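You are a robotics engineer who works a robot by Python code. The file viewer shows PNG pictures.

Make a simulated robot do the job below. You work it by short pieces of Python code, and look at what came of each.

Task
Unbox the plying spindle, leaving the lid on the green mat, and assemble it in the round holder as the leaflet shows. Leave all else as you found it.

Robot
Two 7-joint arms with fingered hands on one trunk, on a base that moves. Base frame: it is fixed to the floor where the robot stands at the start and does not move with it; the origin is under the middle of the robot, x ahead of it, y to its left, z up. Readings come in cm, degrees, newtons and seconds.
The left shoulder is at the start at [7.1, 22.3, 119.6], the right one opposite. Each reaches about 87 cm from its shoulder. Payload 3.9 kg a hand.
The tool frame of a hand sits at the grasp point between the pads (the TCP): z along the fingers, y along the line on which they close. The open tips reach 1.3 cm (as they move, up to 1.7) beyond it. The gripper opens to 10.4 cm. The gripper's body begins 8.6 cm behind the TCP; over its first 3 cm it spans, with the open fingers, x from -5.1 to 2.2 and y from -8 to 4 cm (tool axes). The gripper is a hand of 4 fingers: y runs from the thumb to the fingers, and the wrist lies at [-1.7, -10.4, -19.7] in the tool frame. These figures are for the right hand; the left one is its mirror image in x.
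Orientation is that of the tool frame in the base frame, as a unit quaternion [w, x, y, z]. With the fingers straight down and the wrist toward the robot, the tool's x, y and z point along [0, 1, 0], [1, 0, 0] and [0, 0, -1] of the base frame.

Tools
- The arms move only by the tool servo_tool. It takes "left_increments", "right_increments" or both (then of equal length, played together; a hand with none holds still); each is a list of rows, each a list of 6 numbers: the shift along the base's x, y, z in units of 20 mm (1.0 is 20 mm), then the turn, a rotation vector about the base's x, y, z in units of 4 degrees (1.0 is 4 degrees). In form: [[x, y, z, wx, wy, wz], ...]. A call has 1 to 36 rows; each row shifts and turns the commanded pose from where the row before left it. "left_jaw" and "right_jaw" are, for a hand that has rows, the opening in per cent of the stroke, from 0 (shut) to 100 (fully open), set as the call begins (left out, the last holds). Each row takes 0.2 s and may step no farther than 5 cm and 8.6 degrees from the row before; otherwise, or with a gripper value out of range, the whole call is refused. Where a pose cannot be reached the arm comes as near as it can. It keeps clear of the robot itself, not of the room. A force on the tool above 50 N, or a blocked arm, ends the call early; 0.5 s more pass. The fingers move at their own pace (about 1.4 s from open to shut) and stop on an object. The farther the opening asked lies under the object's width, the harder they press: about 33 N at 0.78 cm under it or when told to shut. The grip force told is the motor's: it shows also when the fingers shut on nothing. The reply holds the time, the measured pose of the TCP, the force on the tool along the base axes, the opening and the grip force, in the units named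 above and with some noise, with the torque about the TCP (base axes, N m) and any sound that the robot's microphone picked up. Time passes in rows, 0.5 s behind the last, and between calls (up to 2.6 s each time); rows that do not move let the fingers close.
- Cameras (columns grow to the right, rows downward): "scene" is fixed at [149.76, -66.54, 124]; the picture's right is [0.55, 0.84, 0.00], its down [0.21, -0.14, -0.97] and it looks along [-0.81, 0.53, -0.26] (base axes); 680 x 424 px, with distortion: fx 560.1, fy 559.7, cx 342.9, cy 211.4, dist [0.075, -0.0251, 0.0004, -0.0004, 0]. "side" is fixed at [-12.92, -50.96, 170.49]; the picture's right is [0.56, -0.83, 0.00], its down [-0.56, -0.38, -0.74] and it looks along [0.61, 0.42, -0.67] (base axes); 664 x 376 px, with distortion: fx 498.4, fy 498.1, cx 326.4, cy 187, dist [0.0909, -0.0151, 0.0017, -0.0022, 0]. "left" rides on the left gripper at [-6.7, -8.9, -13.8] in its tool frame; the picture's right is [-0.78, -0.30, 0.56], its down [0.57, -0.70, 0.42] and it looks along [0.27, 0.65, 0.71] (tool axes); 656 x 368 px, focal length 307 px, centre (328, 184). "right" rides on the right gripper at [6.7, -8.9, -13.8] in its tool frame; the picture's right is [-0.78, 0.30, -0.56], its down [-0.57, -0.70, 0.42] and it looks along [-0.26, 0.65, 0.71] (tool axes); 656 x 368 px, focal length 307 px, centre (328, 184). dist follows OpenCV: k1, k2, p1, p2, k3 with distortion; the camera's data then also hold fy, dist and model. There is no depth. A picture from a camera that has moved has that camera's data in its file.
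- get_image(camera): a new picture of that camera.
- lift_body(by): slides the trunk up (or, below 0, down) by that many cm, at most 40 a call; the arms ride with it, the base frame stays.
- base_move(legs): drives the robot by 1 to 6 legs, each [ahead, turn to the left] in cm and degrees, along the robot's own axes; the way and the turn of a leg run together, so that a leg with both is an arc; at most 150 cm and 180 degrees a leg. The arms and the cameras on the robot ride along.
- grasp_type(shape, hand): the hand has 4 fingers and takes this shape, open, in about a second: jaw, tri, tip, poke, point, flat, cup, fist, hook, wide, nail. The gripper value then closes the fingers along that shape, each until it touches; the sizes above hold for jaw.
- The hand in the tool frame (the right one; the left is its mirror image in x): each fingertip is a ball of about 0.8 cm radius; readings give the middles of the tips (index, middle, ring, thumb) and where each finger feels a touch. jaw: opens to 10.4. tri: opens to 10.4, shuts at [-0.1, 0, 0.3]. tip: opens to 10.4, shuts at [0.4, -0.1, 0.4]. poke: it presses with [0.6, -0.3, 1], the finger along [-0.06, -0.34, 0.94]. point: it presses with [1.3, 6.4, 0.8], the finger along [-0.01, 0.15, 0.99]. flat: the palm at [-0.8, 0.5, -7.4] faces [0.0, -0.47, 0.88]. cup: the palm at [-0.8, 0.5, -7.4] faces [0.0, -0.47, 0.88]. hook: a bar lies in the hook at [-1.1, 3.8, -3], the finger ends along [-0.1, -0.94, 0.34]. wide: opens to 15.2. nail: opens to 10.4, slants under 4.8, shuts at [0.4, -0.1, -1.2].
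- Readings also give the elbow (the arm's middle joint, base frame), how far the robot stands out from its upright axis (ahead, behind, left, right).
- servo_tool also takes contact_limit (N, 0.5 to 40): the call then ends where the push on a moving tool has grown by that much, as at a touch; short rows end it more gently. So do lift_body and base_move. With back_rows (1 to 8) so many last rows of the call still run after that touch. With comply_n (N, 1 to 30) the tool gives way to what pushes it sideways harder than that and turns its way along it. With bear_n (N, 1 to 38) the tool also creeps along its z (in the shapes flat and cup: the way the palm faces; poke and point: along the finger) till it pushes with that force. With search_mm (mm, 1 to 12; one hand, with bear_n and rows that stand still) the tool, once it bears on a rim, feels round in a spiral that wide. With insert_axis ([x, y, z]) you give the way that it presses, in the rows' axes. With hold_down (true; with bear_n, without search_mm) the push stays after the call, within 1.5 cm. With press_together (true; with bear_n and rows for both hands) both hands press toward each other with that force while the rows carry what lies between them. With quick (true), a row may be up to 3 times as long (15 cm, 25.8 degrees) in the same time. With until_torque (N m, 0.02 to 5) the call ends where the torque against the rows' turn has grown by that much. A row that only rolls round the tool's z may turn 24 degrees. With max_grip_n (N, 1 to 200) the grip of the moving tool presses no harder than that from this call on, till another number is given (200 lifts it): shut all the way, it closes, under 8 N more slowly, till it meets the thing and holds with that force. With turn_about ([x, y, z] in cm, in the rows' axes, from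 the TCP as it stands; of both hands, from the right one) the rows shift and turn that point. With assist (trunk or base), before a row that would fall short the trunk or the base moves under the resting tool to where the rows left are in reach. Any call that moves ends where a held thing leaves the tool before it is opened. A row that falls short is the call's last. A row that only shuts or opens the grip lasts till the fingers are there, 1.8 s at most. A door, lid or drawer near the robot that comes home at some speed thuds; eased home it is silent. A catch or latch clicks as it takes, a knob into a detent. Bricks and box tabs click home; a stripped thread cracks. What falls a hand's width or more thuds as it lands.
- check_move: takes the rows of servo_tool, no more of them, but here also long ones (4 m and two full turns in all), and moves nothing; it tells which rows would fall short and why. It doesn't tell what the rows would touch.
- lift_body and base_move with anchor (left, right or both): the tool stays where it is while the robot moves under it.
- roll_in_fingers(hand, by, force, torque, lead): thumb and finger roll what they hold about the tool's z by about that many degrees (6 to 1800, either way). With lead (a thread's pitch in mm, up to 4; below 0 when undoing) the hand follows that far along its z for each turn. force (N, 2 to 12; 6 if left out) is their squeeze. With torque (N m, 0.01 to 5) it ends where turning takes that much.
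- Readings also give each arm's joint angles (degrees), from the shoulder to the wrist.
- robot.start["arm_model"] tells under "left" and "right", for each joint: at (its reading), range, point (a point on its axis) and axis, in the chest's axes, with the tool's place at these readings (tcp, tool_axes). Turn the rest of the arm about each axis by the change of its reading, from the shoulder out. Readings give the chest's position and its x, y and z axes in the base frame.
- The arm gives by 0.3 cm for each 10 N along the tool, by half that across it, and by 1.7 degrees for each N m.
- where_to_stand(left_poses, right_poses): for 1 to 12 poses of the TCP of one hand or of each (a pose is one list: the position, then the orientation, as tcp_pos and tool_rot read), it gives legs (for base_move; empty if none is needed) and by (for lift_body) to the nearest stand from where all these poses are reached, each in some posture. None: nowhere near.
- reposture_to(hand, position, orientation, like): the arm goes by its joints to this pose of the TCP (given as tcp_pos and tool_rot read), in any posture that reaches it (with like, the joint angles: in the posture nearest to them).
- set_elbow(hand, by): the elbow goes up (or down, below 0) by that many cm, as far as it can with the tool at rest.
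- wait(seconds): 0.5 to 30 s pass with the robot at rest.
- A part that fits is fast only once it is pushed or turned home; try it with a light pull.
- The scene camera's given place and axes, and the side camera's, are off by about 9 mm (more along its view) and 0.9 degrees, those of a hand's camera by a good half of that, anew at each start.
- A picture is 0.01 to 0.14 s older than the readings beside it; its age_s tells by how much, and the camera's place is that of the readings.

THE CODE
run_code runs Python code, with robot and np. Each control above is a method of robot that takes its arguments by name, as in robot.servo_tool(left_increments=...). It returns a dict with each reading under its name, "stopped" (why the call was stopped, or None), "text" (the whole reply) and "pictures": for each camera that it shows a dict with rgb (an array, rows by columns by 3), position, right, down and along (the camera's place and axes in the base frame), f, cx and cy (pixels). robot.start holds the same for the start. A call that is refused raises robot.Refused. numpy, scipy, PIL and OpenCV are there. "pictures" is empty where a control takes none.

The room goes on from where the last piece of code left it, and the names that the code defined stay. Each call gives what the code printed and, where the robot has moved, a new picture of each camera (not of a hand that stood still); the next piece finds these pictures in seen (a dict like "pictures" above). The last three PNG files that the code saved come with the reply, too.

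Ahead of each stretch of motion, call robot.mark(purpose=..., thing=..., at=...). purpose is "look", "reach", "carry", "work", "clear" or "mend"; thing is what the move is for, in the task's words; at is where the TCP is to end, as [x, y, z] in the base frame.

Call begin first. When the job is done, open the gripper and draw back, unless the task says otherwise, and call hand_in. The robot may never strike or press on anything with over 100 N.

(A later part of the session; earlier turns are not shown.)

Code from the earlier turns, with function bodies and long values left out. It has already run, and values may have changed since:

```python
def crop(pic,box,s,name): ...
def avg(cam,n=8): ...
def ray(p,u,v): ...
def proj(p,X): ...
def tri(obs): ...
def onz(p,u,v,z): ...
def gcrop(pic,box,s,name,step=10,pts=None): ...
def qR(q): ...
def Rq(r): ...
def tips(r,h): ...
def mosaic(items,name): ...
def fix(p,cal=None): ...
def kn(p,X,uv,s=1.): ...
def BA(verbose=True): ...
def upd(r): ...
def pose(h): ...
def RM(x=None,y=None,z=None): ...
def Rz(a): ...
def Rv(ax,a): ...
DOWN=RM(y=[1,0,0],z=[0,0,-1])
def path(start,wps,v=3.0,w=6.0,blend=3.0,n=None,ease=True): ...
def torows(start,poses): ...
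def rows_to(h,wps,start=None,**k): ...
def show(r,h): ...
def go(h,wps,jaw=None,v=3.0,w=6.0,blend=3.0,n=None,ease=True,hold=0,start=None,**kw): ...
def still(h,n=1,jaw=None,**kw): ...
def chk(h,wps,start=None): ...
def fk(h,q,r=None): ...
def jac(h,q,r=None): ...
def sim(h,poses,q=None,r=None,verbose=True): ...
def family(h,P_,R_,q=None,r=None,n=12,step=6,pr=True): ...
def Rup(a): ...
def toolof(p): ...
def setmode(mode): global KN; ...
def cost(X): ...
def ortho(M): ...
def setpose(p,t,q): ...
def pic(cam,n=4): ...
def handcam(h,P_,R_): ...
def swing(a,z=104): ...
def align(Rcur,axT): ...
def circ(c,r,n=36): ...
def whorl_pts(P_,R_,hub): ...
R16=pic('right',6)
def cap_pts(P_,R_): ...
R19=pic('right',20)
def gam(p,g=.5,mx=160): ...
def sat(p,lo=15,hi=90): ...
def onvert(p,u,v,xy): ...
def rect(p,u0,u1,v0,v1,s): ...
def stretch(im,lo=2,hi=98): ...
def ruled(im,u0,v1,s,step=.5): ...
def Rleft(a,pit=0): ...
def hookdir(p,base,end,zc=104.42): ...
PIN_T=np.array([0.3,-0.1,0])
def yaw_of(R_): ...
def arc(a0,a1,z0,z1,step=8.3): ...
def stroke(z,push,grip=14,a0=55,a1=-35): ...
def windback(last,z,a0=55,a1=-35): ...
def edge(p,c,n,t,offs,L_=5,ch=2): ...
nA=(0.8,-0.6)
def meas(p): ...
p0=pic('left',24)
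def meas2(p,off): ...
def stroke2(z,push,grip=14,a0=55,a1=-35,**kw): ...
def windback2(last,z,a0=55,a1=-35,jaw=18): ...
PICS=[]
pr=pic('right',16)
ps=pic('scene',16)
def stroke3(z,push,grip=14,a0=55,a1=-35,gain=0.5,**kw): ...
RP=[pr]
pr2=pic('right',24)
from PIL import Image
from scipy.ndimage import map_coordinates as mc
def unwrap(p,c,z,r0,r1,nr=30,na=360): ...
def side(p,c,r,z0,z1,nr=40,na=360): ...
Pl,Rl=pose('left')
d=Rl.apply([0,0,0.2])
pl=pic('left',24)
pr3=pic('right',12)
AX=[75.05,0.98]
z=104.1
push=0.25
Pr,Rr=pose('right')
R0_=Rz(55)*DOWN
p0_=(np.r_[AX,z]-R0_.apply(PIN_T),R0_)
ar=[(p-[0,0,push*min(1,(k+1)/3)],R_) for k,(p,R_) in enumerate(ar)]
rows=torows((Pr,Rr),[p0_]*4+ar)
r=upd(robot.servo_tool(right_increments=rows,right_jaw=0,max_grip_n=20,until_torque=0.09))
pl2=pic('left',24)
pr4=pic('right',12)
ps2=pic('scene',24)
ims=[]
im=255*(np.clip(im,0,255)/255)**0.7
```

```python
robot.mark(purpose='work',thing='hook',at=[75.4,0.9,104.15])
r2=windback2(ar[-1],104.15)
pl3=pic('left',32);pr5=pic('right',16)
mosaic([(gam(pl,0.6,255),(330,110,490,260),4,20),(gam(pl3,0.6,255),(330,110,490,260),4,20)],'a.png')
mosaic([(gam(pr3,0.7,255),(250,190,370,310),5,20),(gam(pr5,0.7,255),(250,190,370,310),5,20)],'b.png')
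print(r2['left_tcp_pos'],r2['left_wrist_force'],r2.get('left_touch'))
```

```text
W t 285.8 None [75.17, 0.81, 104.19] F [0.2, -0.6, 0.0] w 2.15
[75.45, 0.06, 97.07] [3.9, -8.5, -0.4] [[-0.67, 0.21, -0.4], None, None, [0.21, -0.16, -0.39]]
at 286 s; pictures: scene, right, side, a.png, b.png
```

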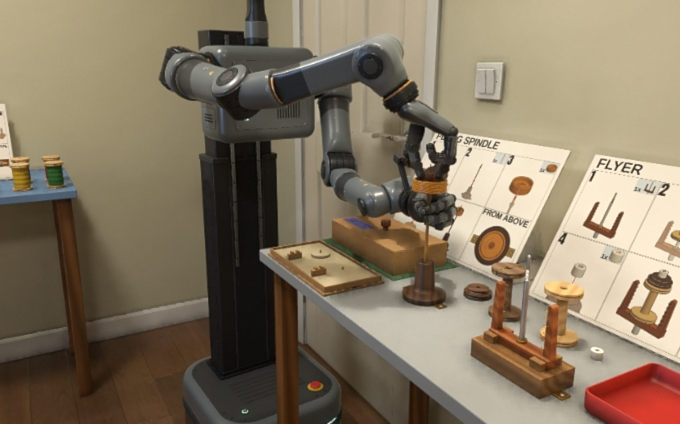

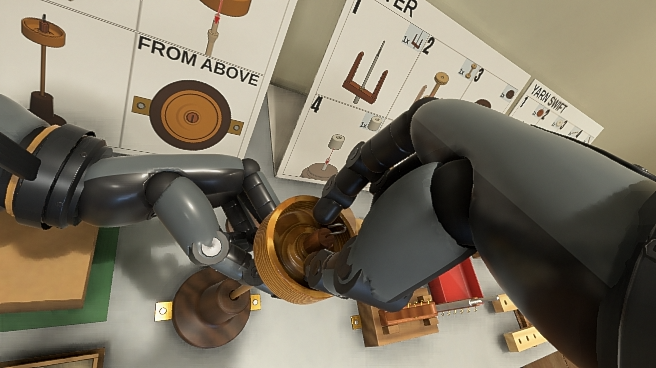

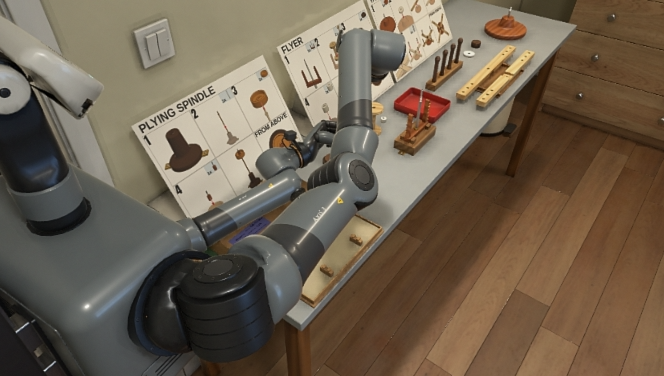

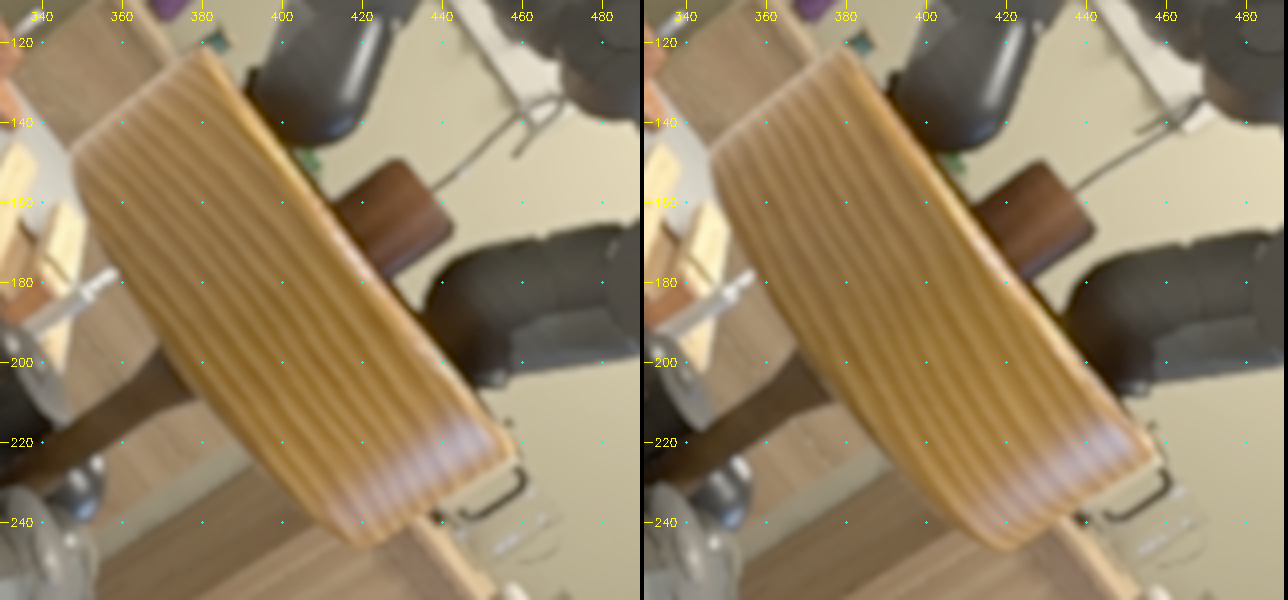

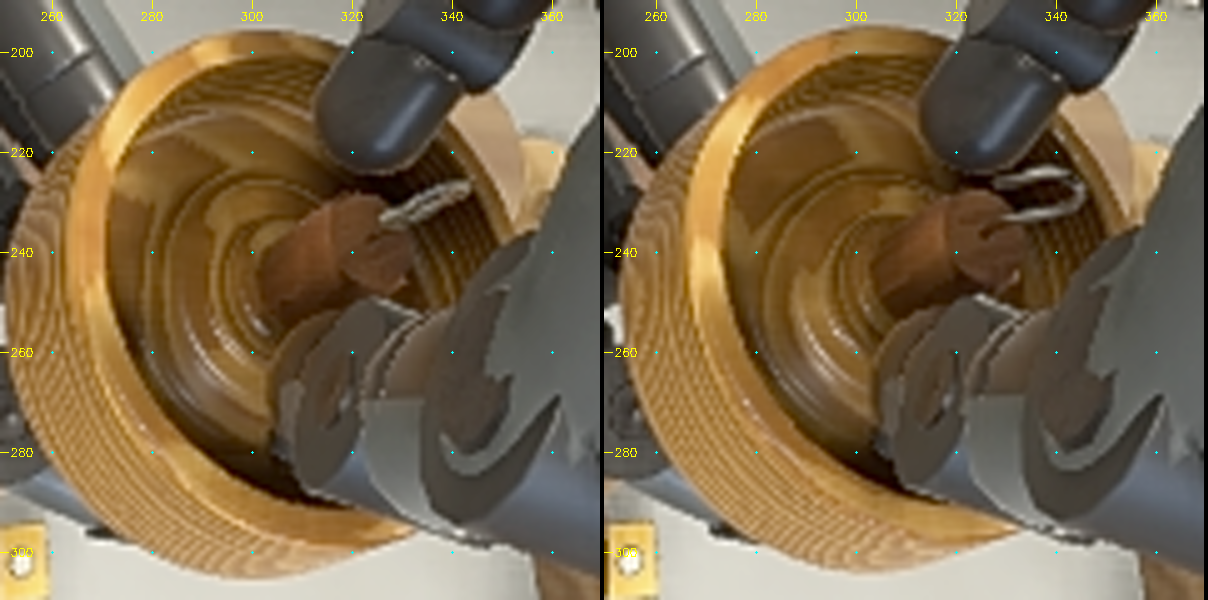

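```python
def strip(p,a,b,w=10,s=6):
    a=np.array(a,float);b=np.array(b,float);L=np.linalg.norm(b-a);t=(b-a)/L;n=np.array([-t[1],t[0]])
    u=np.arange(0,L,1/s);v=np.arange(-w,w,1/s)
    Q=a+u[None,:,None]*t+v[:,None,None]*n
    return np.stack([mc(p['rgb'][...,k].astype(float),[Q[...,1],Q[...,0]],order=3) for k in range(3)],-1)
rowsI=[]
for q,dd in [(PICS[-4],0),(PICS[-3],0),(PICS[-2],0),(PICS[-1],0),(pl,1),(pl3,1)]:
    o=np.array([2,4])*dd
    s1=strip(q,np.array([328,226])+o,np.array([378,194])+o,w=11,s=7)
    s1=np.clip((s1-10)*3.2,0,255)
    s2=strip(q,np.array([208,318])+o*1.5,np.array([262,281])+o*1.5,w=11,s=7)
    s2=np.clip((s2-40)*1.8,0,255)
    rowsI.append(np.hstack([s2,s1]))
Image.fromarray(np.vstack(rowsI).astype(np.uint8)).save('a.png')
# whorl dish unwrapped about the cap's foot
ims=[]
for q in RP[-4:-1]+[pr2,pr3,pr5]:
    ims.append((gam(q,0.7,255),(265,205,335,275),3.0,100))
mosaic(ims,'b.png')
```

```text
at 286 s; pictures: a.png, b.png
```

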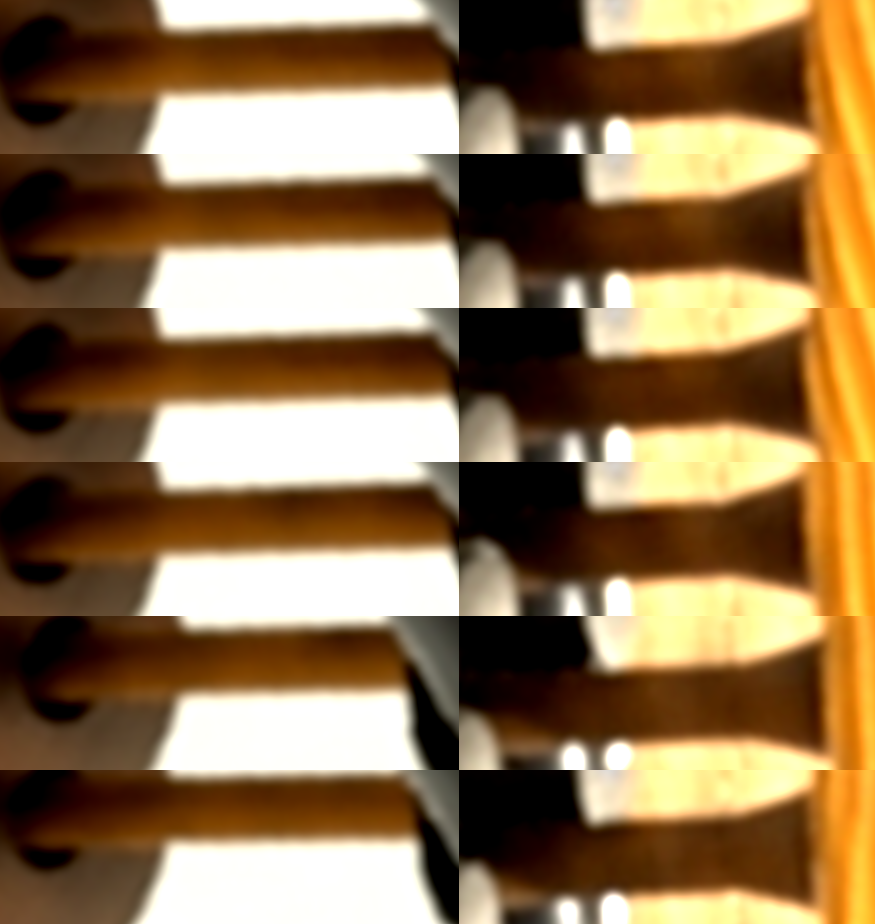

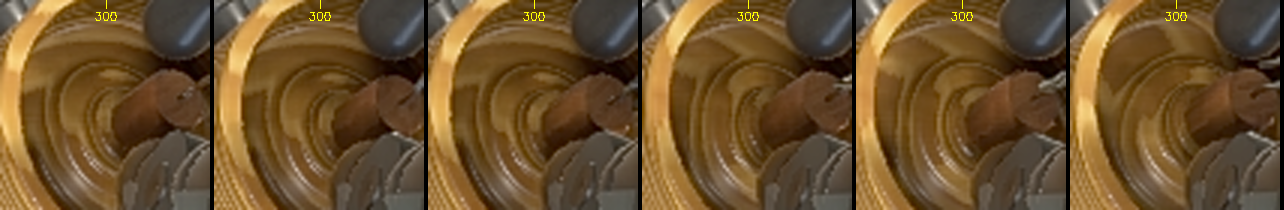

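```python
def rot_crop(p,c,w=85,h=55,s=5):
    n=np.array(nA)/np.linalg.norm(nA);t=np.array([-n[1],n[0]])
    u=np.arange(-w,w,1/s);v=np.arange(h,-h,-1/s)
    Q=np.array(c,float)+u[None,:,None]*t+v[:,None,None]*n
    im=np.stack([mc(p['rgb'][...,k].astype(float),[Q[...,1],Q[...,0]],order=3) for k in range(3)],-1)
    im=255*(np.clip(im,0,255)/255)**0.7
    im[::10*s,::4]=[0,255,255]
    return im
L=[(p0,(403,180)),(PICS[-2],(403,180)),(PICS[-1],(403,180)),(pl,(405,184)),(pl2,(405,184)),(pl3,(405,184))]
ims=[rot_crop(q,c,w=75,h=48,s=4) for q,c in L]
Image.fromarray(np.vstack([np.hstack(ims[i:i+2]) for i in (0,2,4)]).astype(np.uint8)).save('a.png')
```

```text
at 286 s; pictures: a.png
```

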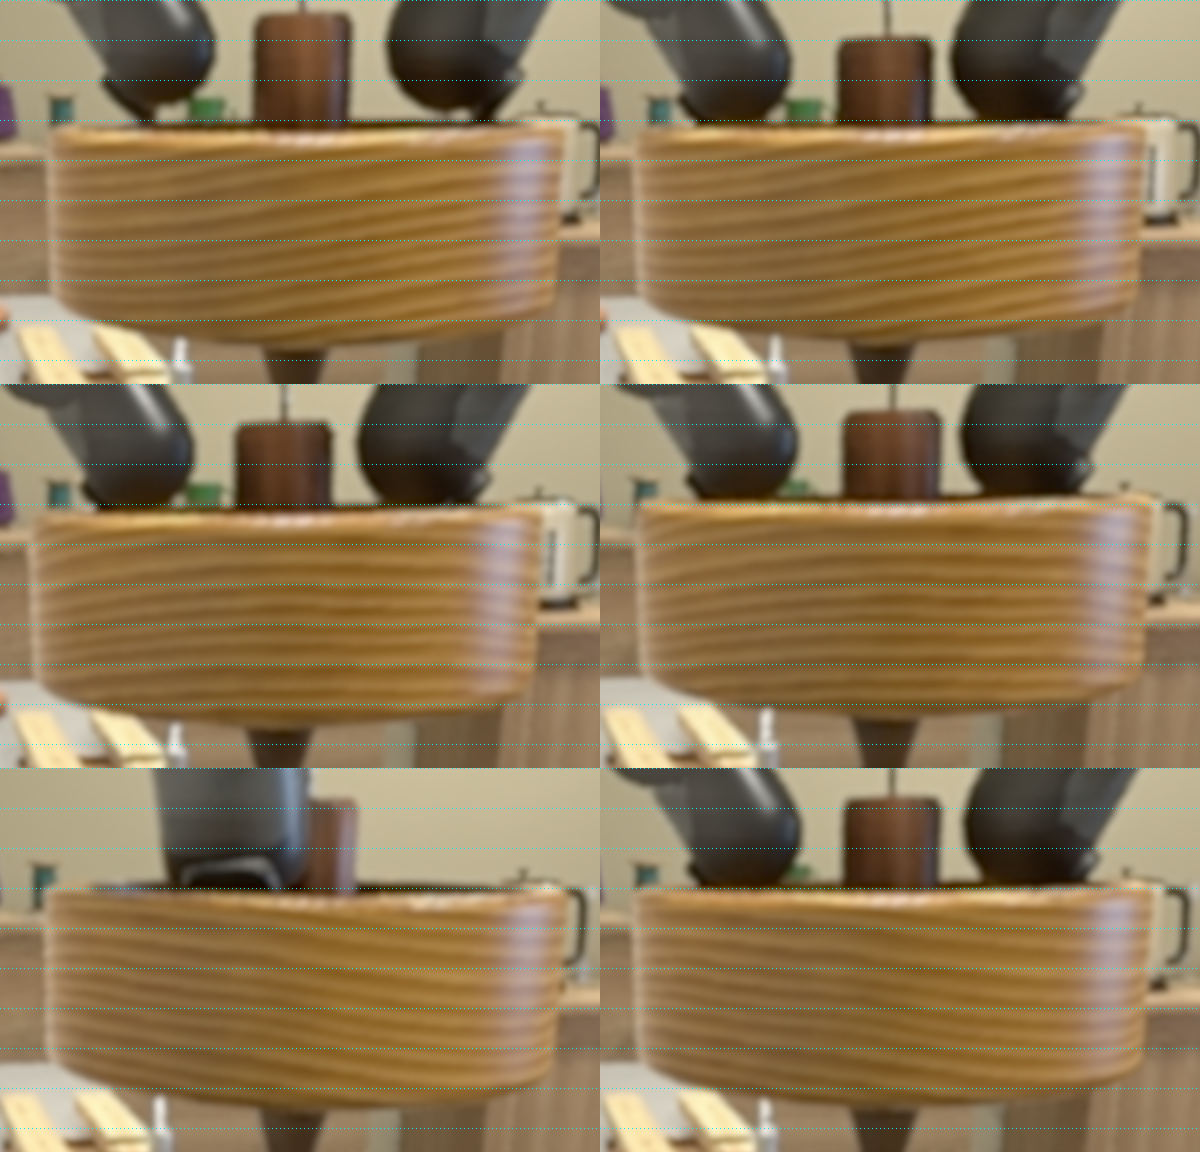

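```python
pr6=pic('right',48)
def up(p,box,s,g=0.65,rot=0):
    x0,y0,x1,y1=box
    u=np.arange(x0,x1,1/s);v=np.arange(y0,y1,1/s);U,V=np.meshgrid(u,v)
    if rot:
        c=np.array([(x0+x1)/2,(y0+y1)/2]);a=np.radians(rot)
        U,V=c[0]+(U-c[0])*np.cos(a)-(V-c[1])*np.sin(a),c[1]+(U-c[0])*np.sin(a)+(V-c[1])*np.cos(a)
    im=np.stack([mc(p['rgb'][...,k].astype(float),[V,U],order=3) for k in range(3)],-1)
    return np.clip(255*(np.clip(im,0,255)/170)**g,0,255)
a=up(pr,(282,215,338,271),11,rot=62);b=up(pr6,(282,215,338,271),11,rot=62)
Image.fromarray(np.hstack([a,b]).astype(np.uint8)).save('a.png')
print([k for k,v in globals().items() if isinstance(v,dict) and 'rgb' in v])
```

```text
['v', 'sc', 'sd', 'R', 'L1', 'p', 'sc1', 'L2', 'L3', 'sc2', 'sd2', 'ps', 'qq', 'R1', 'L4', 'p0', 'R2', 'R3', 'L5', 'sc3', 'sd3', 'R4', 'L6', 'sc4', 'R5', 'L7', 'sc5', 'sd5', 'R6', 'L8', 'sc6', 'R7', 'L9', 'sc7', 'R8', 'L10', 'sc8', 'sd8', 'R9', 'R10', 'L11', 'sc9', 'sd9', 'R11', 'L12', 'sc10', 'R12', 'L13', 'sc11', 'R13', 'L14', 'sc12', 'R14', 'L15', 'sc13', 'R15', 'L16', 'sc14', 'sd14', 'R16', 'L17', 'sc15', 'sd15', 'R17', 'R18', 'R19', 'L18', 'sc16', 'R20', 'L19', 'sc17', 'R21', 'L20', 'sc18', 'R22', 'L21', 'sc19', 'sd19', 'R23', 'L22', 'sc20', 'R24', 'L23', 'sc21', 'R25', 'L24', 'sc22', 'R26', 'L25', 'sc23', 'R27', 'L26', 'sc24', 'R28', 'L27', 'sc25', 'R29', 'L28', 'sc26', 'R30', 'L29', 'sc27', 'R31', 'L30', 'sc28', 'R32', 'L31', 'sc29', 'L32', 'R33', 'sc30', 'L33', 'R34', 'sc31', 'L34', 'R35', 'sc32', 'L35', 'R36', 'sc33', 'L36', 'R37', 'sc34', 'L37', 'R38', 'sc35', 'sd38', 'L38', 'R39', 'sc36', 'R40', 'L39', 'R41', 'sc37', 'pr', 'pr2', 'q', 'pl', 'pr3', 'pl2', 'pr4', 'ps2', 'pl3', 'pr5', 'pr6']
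at 286 s; pictures: a.png
```

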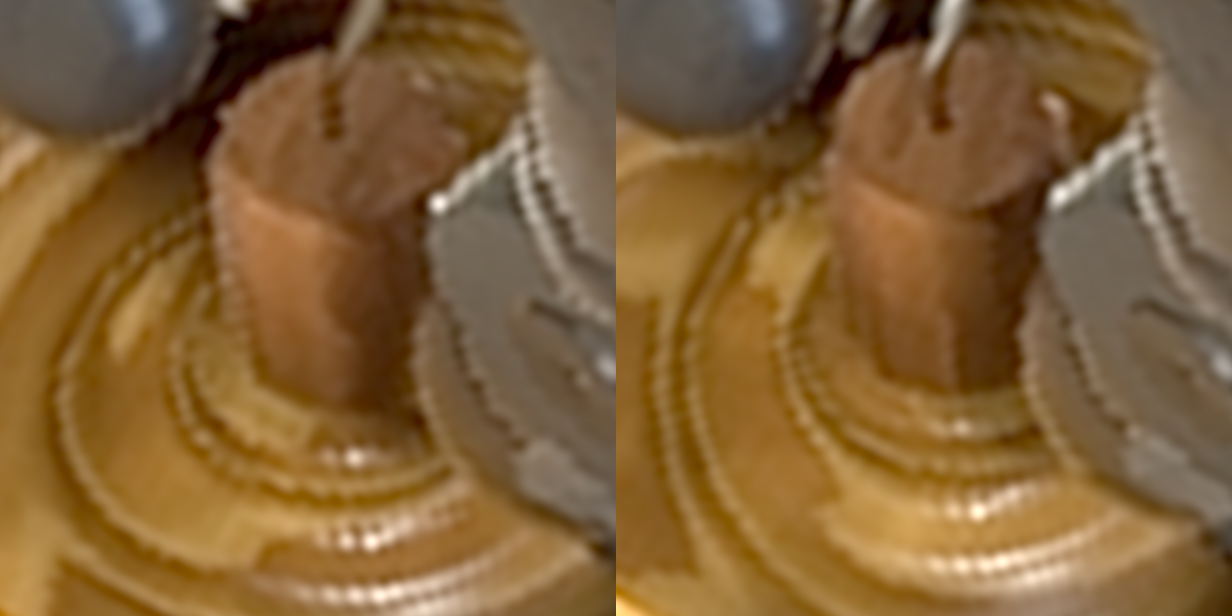

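```python
Pl,Rl=pose('left');Pr,Rr=pose('right');print(Pl,Pr)
```

```text
[75.45  0.06 97.07] [ 75.17   0.81 104.19]
at 286 s; pictures: none, as the robot has not moved
```

```python
back=Rl.apply([0,0,-1]);back[2]=0
L1_=Pl+5*back
L2_=np.array([66.0,9.0,100.0])
pp=path((Pl,Rl),[(L1_,Rl),(L2_,Rz(10)*Rl)],v=2.5)
sim('left',pp);print()
R1_=Pr+[0,0,5.0];R2_=np.array([64.0,-12.0,113.0])
pp2=path((Pr,Rr),[(R1_,Rr),(R2_,Rz(40)*DOWN)],v=3)
sim('right',pp2)
chk('left',[(L1_,Rl),(L2_,Rz(10)*Rl)]);chk('right',[(R1_,Rr),(R2_,Rz(40)*DOWN)]);None
```

```text
[75.   0.7 97.1] q [ 24.  -8. -10.  70. -17.  -4. 105.] elbow [21.1 16.4 94.2] wrist [55.2 10.8 95.3] err 0.0
[74.1  1.9 97.1] q [ 22.  -6. -12.  74. -16.  -5. 106.] elbow [20.3 17.8 93.6] wrist [54.3 12.1 95.3] err 0.0
[72.7  3.6 97.3] q [ 18.  -3. -13.  79. -16.  -6. 108.] elbow [18.7 19.1 92.7] wrist [52.8 13.5 95.5] err 0.0
[71.2  5.1 97.8] q [ 14.  -3. -14.  85. -17.  -8. 108.] elbow [17.  19.5 92. ] wrist [51.  14.5 95.9] err 0.0
[69.5  6.5 98.5] q [ 10.  -4. -13.  90. -20. -11. 108.] elbow [14.9 19.  91.5] wrist [48.9 14.9 96.7] err 0.0
[67.7  7.7 99.2] q [  6.  -6. -13.  95. -22. -13. 107.] elbow [12.9 18.2 91.1] wrist [46.8 15.2 97.4] err 0.0
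[66.6  8.6 99.7] q [  4.  -8. -13.  99. -24. -14. 107.] elbow [11.6 17.6 91. ] wrist [45.4 15.4 97.9] err 0.0
[ 66.   9. 100.] q [  2.  -8. -13. 100. -25. -14. 107.] elbow [11.  17.3 91. ] wrist [44.7 15.5 98.2] err 0.0

[ 75.2   0.8 105.1] q [ 80.  14. -32.  42.  65. -74. -23.] elbow [ 37.9 -19.6 117.7] wrist [ 70.6  -8.7 124.8] err 0.01
[ 75.1   0.8 106.9] q [ 82.  14. -32.  42.  66. -75. -22.] elbow [ 38.  -19.5 118.7] wrist [ 70.6  -8.7 126.6] err 0.0
[ 74.4  -0.  108.9] q [ 81.  17. -31.  48.  65. -78. -19.] elbow [ 38.  -21.  118.3] wrist [ 69.7  -9.5 128.6] err 0.0
[ 73.   -1.7 109.9] q [ 76.  21. -30.  59.  63. -81. -13.] elbow [ 37.8 -23.7 116.6] wrist [ 67.9 -11.  129.6] err 0.01
[ 71.2  -3.8 110.5] q [ 71.  25. -28.  70.  62. -84.  -7.] elbow [ 37.1 -26.4 114.8] wrist [ 65.7 -12.8 130.2] err 0.0
[ 69.4  -5.8 111.2] q [ 67.  28. -27.  78.  61. -87.  -3.] elbow [ 36.4 -28.7 113.5] wrist [ 63.6 -14.6 130.8] err 0.0
[ 67.6  -7.9 111.8] q [ 64.  32. -25.  86.  61. -89.   1.] elbow [ 35.5 -30.8 112.4] wrist [ 61.4 -16.4 131.4] err 0.0
[ 65.8  -9.9 112.4] q [ 60.  34. -22.  92.  61. -92.   5.] elbow [ 34.5 -32.7 111.6] wrist [ 59.2 -18.2 132. ] err 0.0
[ 64.6 -11.3 112.8] q [ 58.  36. -21.  96.  61. -93.   7.] elbow [ 33.8 -33.8 111.1] wrist [ 57.8 -19.4 132.4] err 0.0
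[ 64. -12. 113.] q [ 57.  37. -20.  98.  61. -94.   8.] elbow [ 33.4 -34.4 110.9] wrist [ 57.1 -20.  132.7] err 0.01
every row is in reach
left fingertips at the last pose, as now bent (base frame): [[66.2, 9.7, 100.6], [66.1, 9.5, 98.8], [61.0, 13.9, 96.9], [65.6, 9.2, 99.9]]
every row is in reach
right fingertips at the last pose, as now bent (base frame): [[64.7, -10.3, 112.5], [64.4, -13.0, 117.5], [65.4, -14.7, 118.3], [62.6, -13.1, 112.7]]
at 286 s; pictures: scene, side
```

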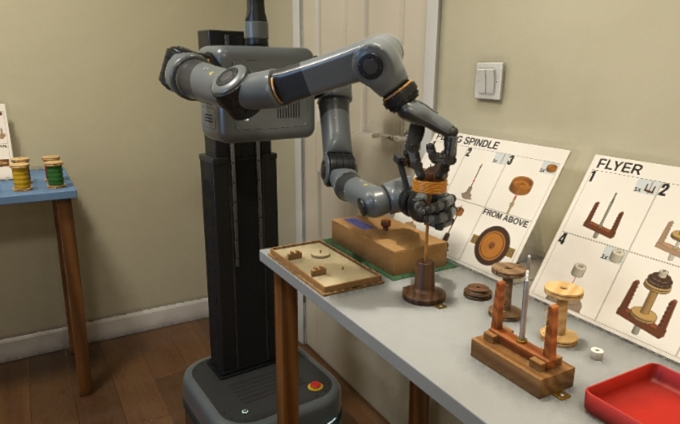

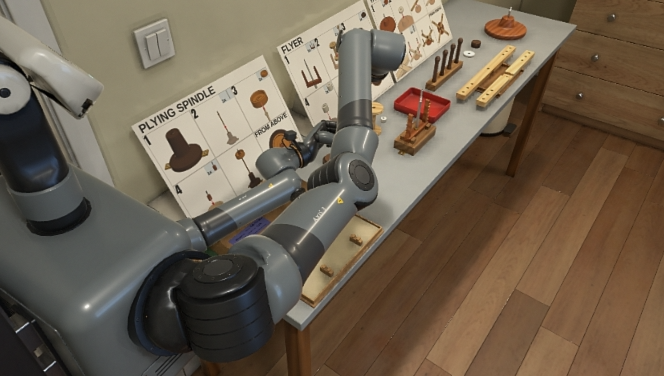

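```python
# resample the picture to a virtual camera that looks straight at the cap, with z upright
def virt(p,target,fov_cm=7.5,N=1000):
    C=np.array(p['position']);d=np.array(target)-C;D=np.linalg.norm(d);d/=D
    rgt=np.cross(d,[0,0,1]);rgt/=np.linalg.norm(rgt);dn=np.cross(d,rgt)
    g=(np.arange(N)-N/2+.5)*fov_cm/N;U,V=np.meshgrid(g,g)
    X=d*D+U[...,None]*rgt+V[...,None]*dn
    x=X@np.array(p['right']);y=X@np.array(p['down']);z=X@np.array(p['along'])
    u=p['cx']+p['f']*x/z;v=p['cy']+p['f']*y/z
    im=np.stack([mc(p['rgb'][...,k].astype(float),[v,u],order=3) for k in range(3)],-1)
    def pj(Q):
        Q=np.atleast_2d(Q)-C;s=D/(Q@d);return np.c_[(Q@rgt)*s,(Q@dn)*s]*N/fov_cm+N/2-.5
    return im,pj,dict(C=C,d=d,D=D,rgt=rgt,dn=dn,N=N,fov=fov_cm)
im,pj,V_=virt(pr6,[75.05,1.0,102.6])
print(V_, np.degrees(np.arcsin(-V_['d'][2])))
o=np.clip(255*(np.clip(im,0,255)/200)**0.7,0,255).astype(np.uint8).copy()
import cv2
for k in range(0,1000,100):
    cv2.putText(o,str(k),(k,12),0,0.4,(0,255,255));cv2.putText(o,str(k),(0,k),0,0.4,(0,255,255))
    o[k,::10]=[0,255,255];o[::10,k]=[0,255,255]
Image.fromarray(o).save('a.png')
```

```text
{'C': array([ 64.617,  -2.635, 118.021]), 'd': array([ 0.55 ,  0.192, -0.813]), 'D': np.float64(18.97044444304985), 'rgt': array([ 0.329, -0.944,  0.   ]), 'dn': array([-0.768, -0.267, -0.582]), 'N': 1000, 'fov': 7.5} 54.379994008441976
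at 286 s; pictures: a.png
```

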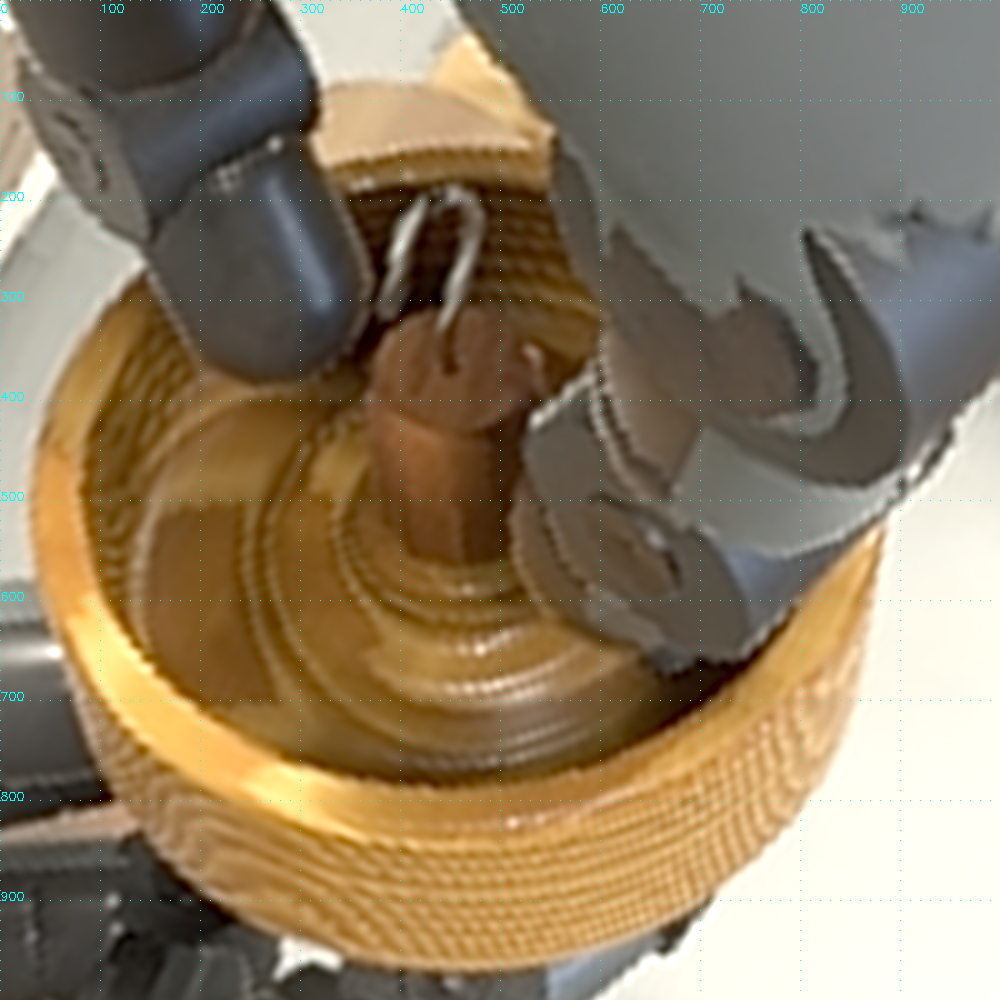

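```python
th=[]
for k in range(1,42):
    p_=globals().get('R%d'%k)
    if not isinstance(p_,dict): continue
    t=cv2.resize(np.clip(p_['rgb'],0,255).astype(np.uint8),(218,122),interpolation=cv2.INTER_AREA).copy()
    cv2.putText(t,'R%d'%k,(3,14),0,0.5,(255,0,0),2);th.append(t)
while len(th)%6: th.append(np.zeros_like(th[0]))
Image.fromarray(np.vstack([np.hstack(th[i:i+6]) for i in range(0,len(th),6)])).save('a.png')
```

```text
at 286 s; pictures: a.png
```

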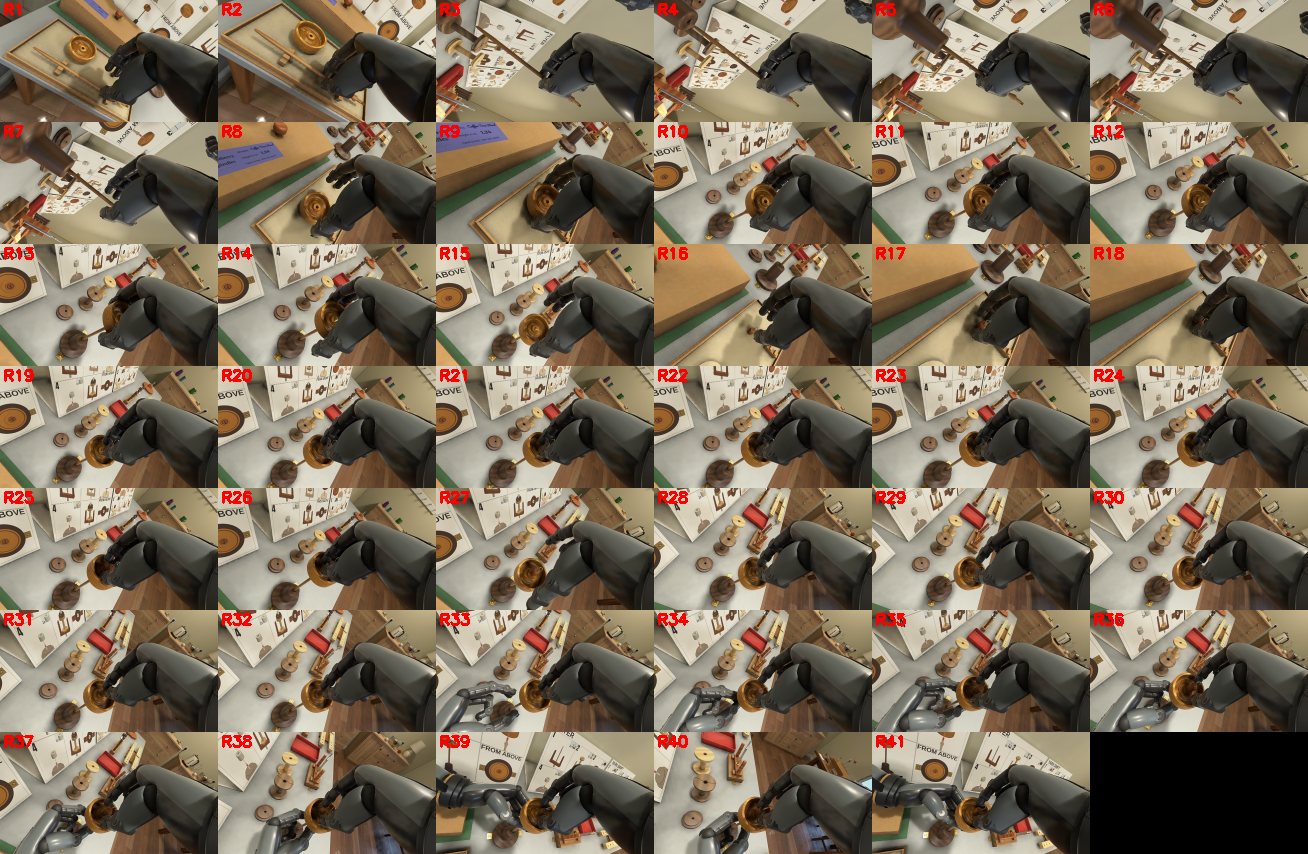

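```python
def ray(p,uv):
    d=np.array(p['along'])+np.array(p['right'])*(uv[0]-p['cx'])/p['f']+np.array(p['down'])*(uv[1]-p['cy'])/p['f'];return d/np.linalg.norm(d)
outs=[];VV={}
for nm,uv,D in [('R10',(325,237),16.5),('R11',(325,237),16.5),('R15',(290,258),22),('R8',(292,255),20)]:
    p_=globals()[nm]
    T=np.array(p_['position'])+ray(p_,uv)*D
    im,pj_,V2=virt(p_,T,fov_cm=7.5,N=650);VV[nm]=(im,pj_,V2,T)
    print(nm,T.round(2),np.degrees(np.arcsin(-V2['d'][2])).round(1))
    o=np.clip(255*(np.clip(im,0,255)/200)**0.7,0,255).astype(np.uint8).copy()
    for k in range(0,650,100):
        cv2.putText(o,str(k),(k,12),0,0.4,(0,255,255));cv2.putText(o,str(k),(0,k),0,0.4,(0,255,255))
        o[k,::10]=[0,255,255];o[::10,k]=[0,255,255]
    outs.append(o)
Image.fromarray(np.vstack([np.hstack(outs[:2]),np.hstack(outs[2:])])).save('a.png')
```

```text
R10 [ 75.24   1.2  107.44] 51.6
R11 [ 75.15   1.2  104.43] 51.4
R15 [ 75.7    0.85 101.55] 58.8
R8 [46.4  -4.99 84.27] 57.9
at 286 s; pictures: a.png
```

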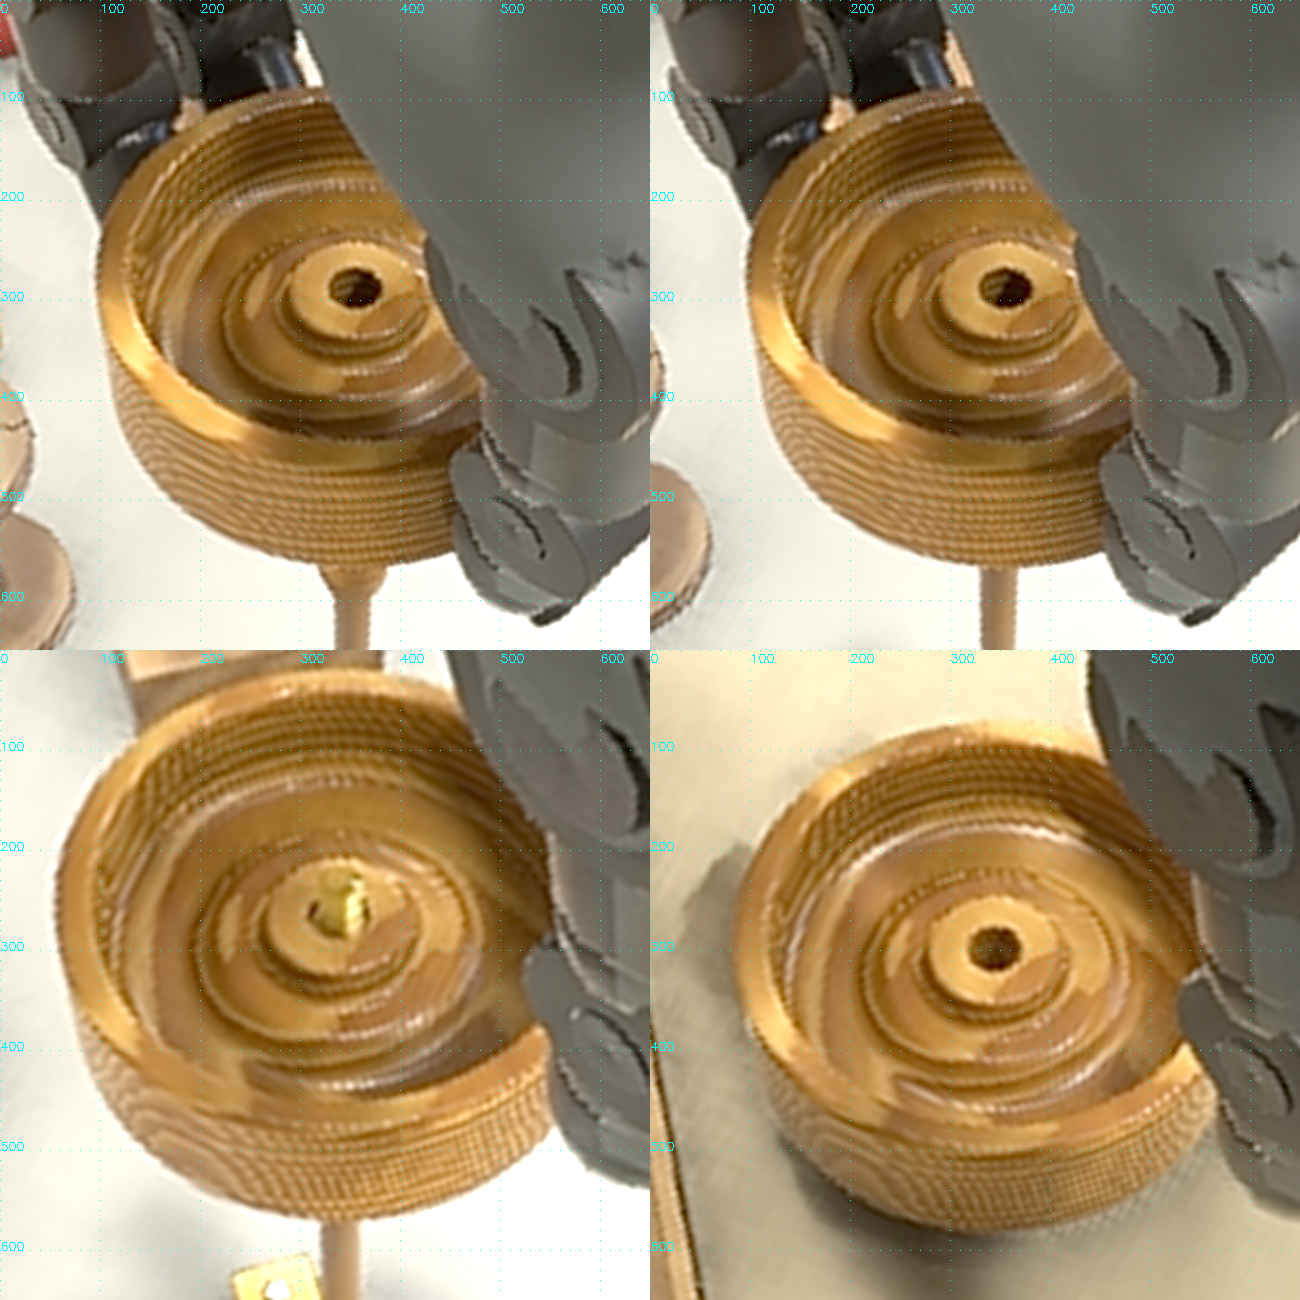

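```python
im,pj_,V2=virt(pl3,[75.05,1.0,103.0],fov_cm=8,N=1200)
print(V2['C'],V2['D'])
o=np.clip(255*(np.clip(im,0,255)/255)**0.7,0,255).astype(np.uint8).copy()
for k in range(0,1200,50):
    cv2.putText(o,str(k),(0,k),0,0.4,(0,255,255));o[k,::10]=[0,255,255]
    if k%100==0: cv2.putText(o,str(k),(k,312),0,0.4,(0,0,255))
Image.fromarray(o[300:1000]).save('a.png')
th=[]
for k in range(1,40):
    p_=globals().get('L%d'%k)
    if not isinstance(p_,dict): continue
    t=cv2.resize(np.clip(p_['rgb'],0,255).astype(np.uint8),(218,122),interpolation=cv2.INTER_AREA).copy()
    cv2.putText(t,'L%d'%k,(3,14),0,0.5,(255,0,0),2);th.append(t)
while len(th)%6: th.append(np.zeros_like(th[0]))
Image.fromarray(np.vstack([np.hstack(th[i:i+6]) for i in range(0,len(th),6)])).save('b.png')
mosaic([(gam(R16,0.7,255),(270,220,370,320),6,20),(gam(R19,0.7,255),(260,200,360,300),6,20)],'c.png')
```

```text
[ 60.22    6.3   103.677] 15.762926735332217
at 286 s; pictures: a.png, b.png, c.png
```

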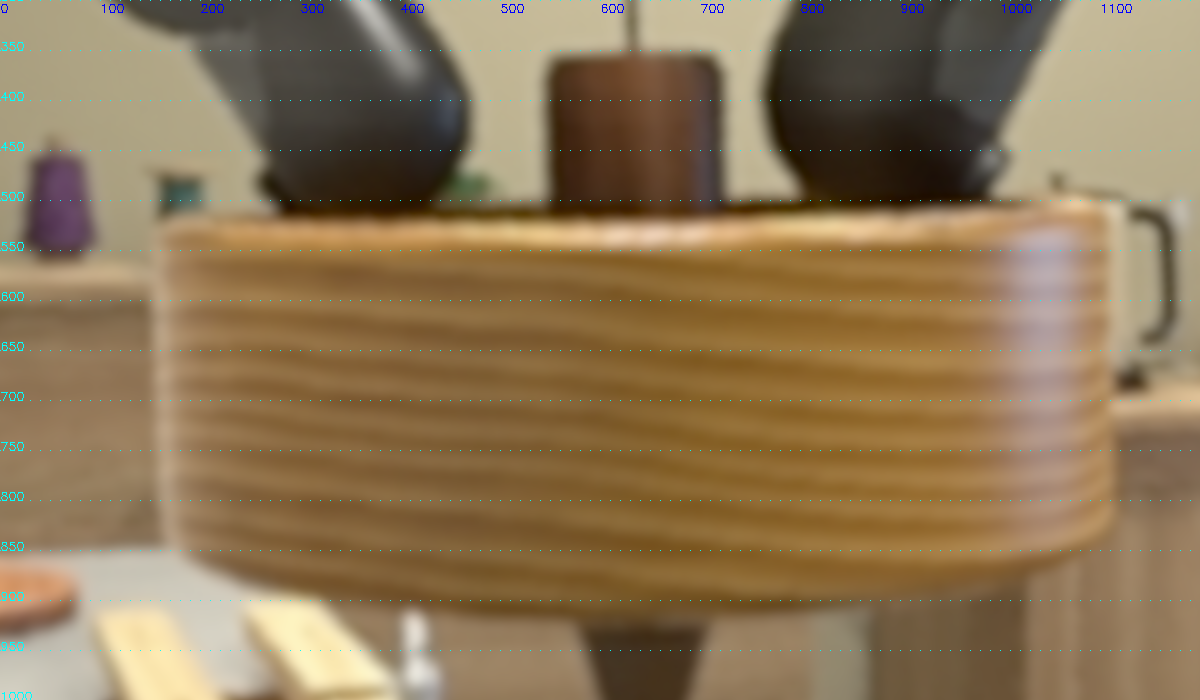

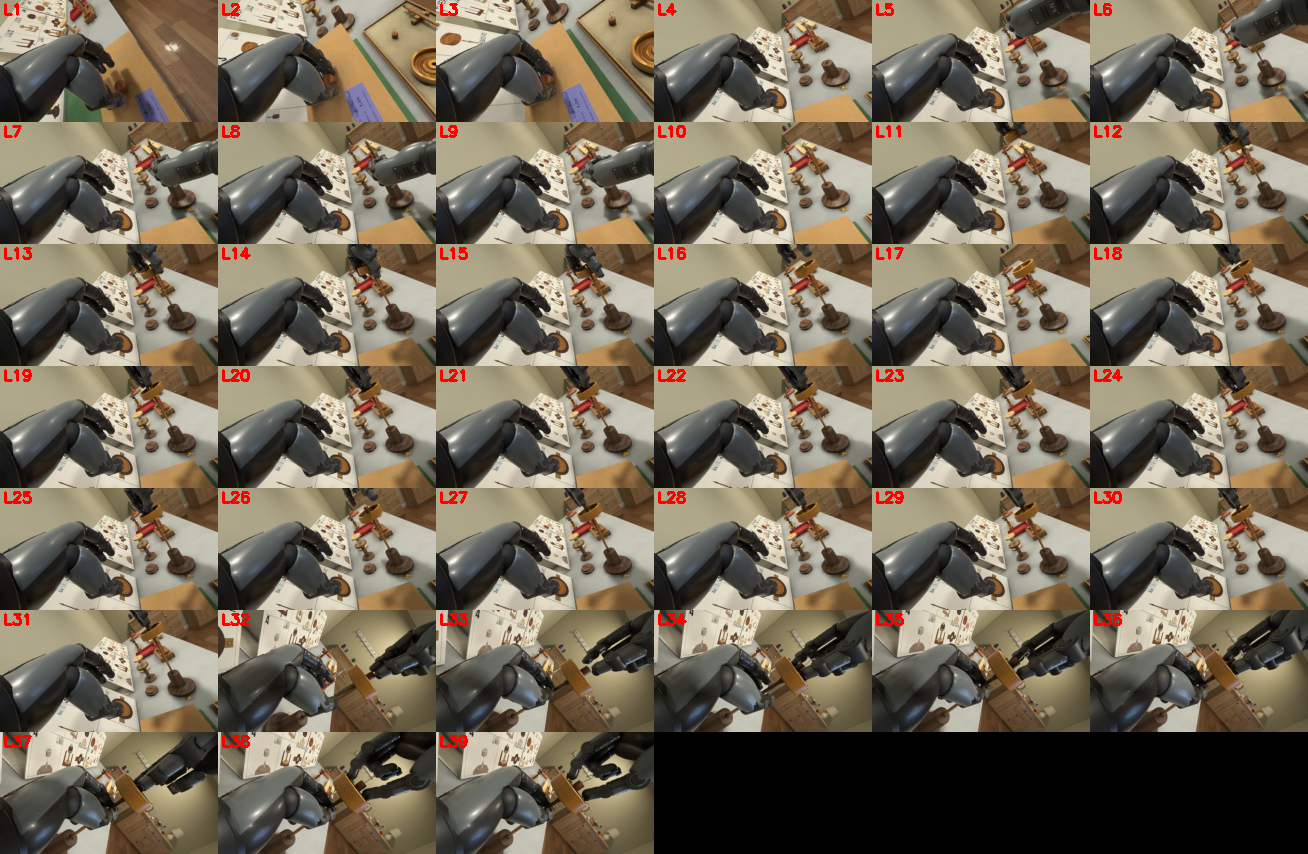

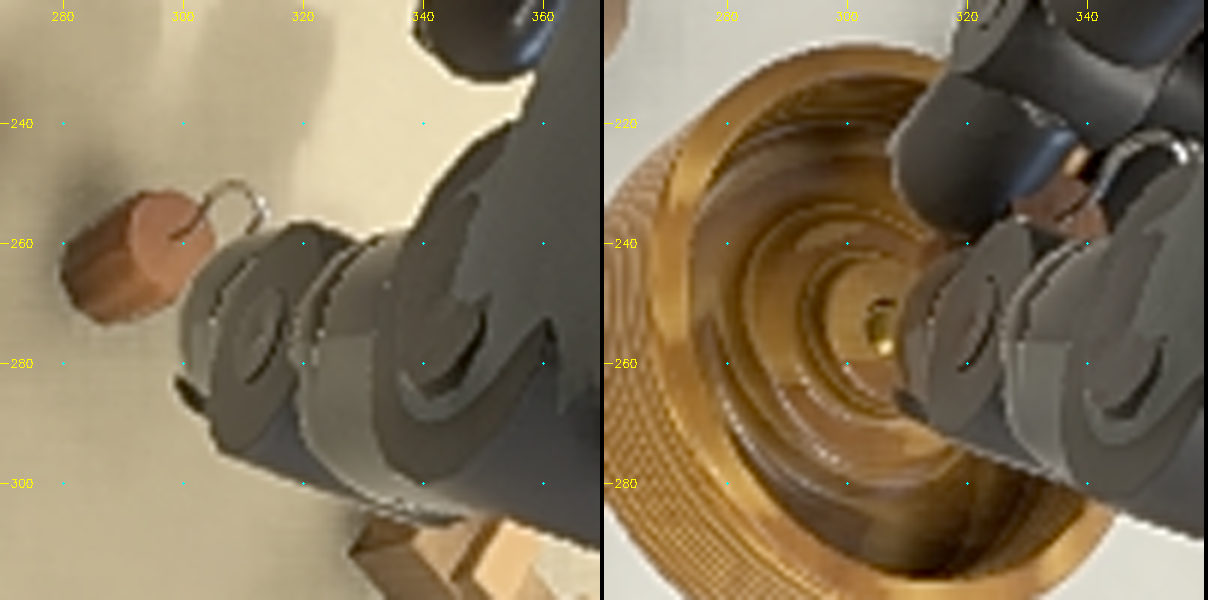

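```python
sets=[('s2',RP[-3],PICS[-3]),('s3',RP[-2],PICS[-2]),('s4',pr2,PICS[-1]),('regrip',pr3,pl),('s5',pr6,pl3)]
tops=[];lefts=[]
for nm,q,l in sets:
    im,pj_,V2=virt(q,[75.05,1.0,104.6],fov_cm=2.6,N=260)
    tops.append(np.clip(255*(np.clip(im,0,255)/200)**0.7,0,255))
    im,pj_,V3=virt(l,[75.05,1.0,105.4],fov_cm=2.6,N=260)
    lefts.append(np.clip(im,0,255))
o=np.vstack([np.hstack(tops),np.hstack(lefts)]).astype(np.uint8).copy()
o[::5,::20]=[0,255,255]
Image.fromarray(o).save('a.png')
print(V2['rgt'],V3['rgt'])
# side grain of the whorl, unwrapped in the left camera
S=[]
for nm,q,l in sets:
    im,pj_,V3=virt(l,[75.05,1.0,102.3],fov_cm=8,N=800)
    g=im[...,0]-im[...,2]*0.6
    # find silhouette centre from the cap
    row=im[235:265,:,1].mean(0);xs=np.where(row[300:520]<90)[0]+300;cx=xs.mean()
    thv=np.radians(np.arange(-65,65.1,0.25));Rr_=3.15;D=V3['D']
    zz=np.arange(-0.95,0.95,0.01)
    col=np.where(im[200:400,int(cx),1]<100)[0][0]+200   # cap top row
    ztop=(400-col)/100
    Z=(ztop-1.02-1.1)+zz[::-1,None]+0*thv
    s=D/(D-Rr_*np.cos(thv))
    zc=V3['C'][2]-102.3
    U=cx+Rr_*np.sin(thv)*s*100+0*Z;Vv=400-(zc+(Z-zc)*s)*100
    S.append(mc(im[...,1],[Vv,U],order=1))
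from scipy.ndimage import gaussian_filter as gf
H=[(s_-gf(s_,(14,20)))/gf(s_,(14,20)) for s_ in S]
Image.fromarray(np.clip(128+np.vstack(H)*900,0,255).astype(np.uint8)).save('b.png')
def best(a,b):
    out=[]
    for sh in range(-320,321,2):
        for dz in range(-6,7):
            A=a[20:-20];B=np.roll(b,dz,0)[20:-20]
            A,B=(A[:,sh:],B[:,:B.shape[1]-sh]) if sh>=0 else (A[:,:sh],B[:,-sh:])
            out.append((np.corrcoef(A[::2,::3].ravel(),B[::2,::3].ravel())[0,1],sh/4,dz))
    out.sort(reverse=True);return np.round(out[:3],2).tolist()
for i in range(4): print(sets[i][0],'->',sets[i+1][0],best(H[i],H[i+1]))
```

```text
[ 0.329 -0.944  0.   ] [-0.337 -0.942  0.   ]
s2 -> s3 [[0.93, 1.0, 2.0], [0.92, 1.5, 2.0], [0.92, 0.5, 2.0]]
s3 -> s4 [[0.53, -0.5, -2.0], [0.53, -0.5, -3.0], [0.53, -1.0, -2.0]]
s4 -> regrip [[0.65, 5.0, -6.0], [0.64, 5.5, -6.0], [0.64, 4.5, -6.0]]
regrip -> s5 [[0.55, 53.0, 1.0], [0.55, 51.5, 0.0], [0.54, 52.5, 1.0]]
at 286 s; pictures: a.png, b.png
```

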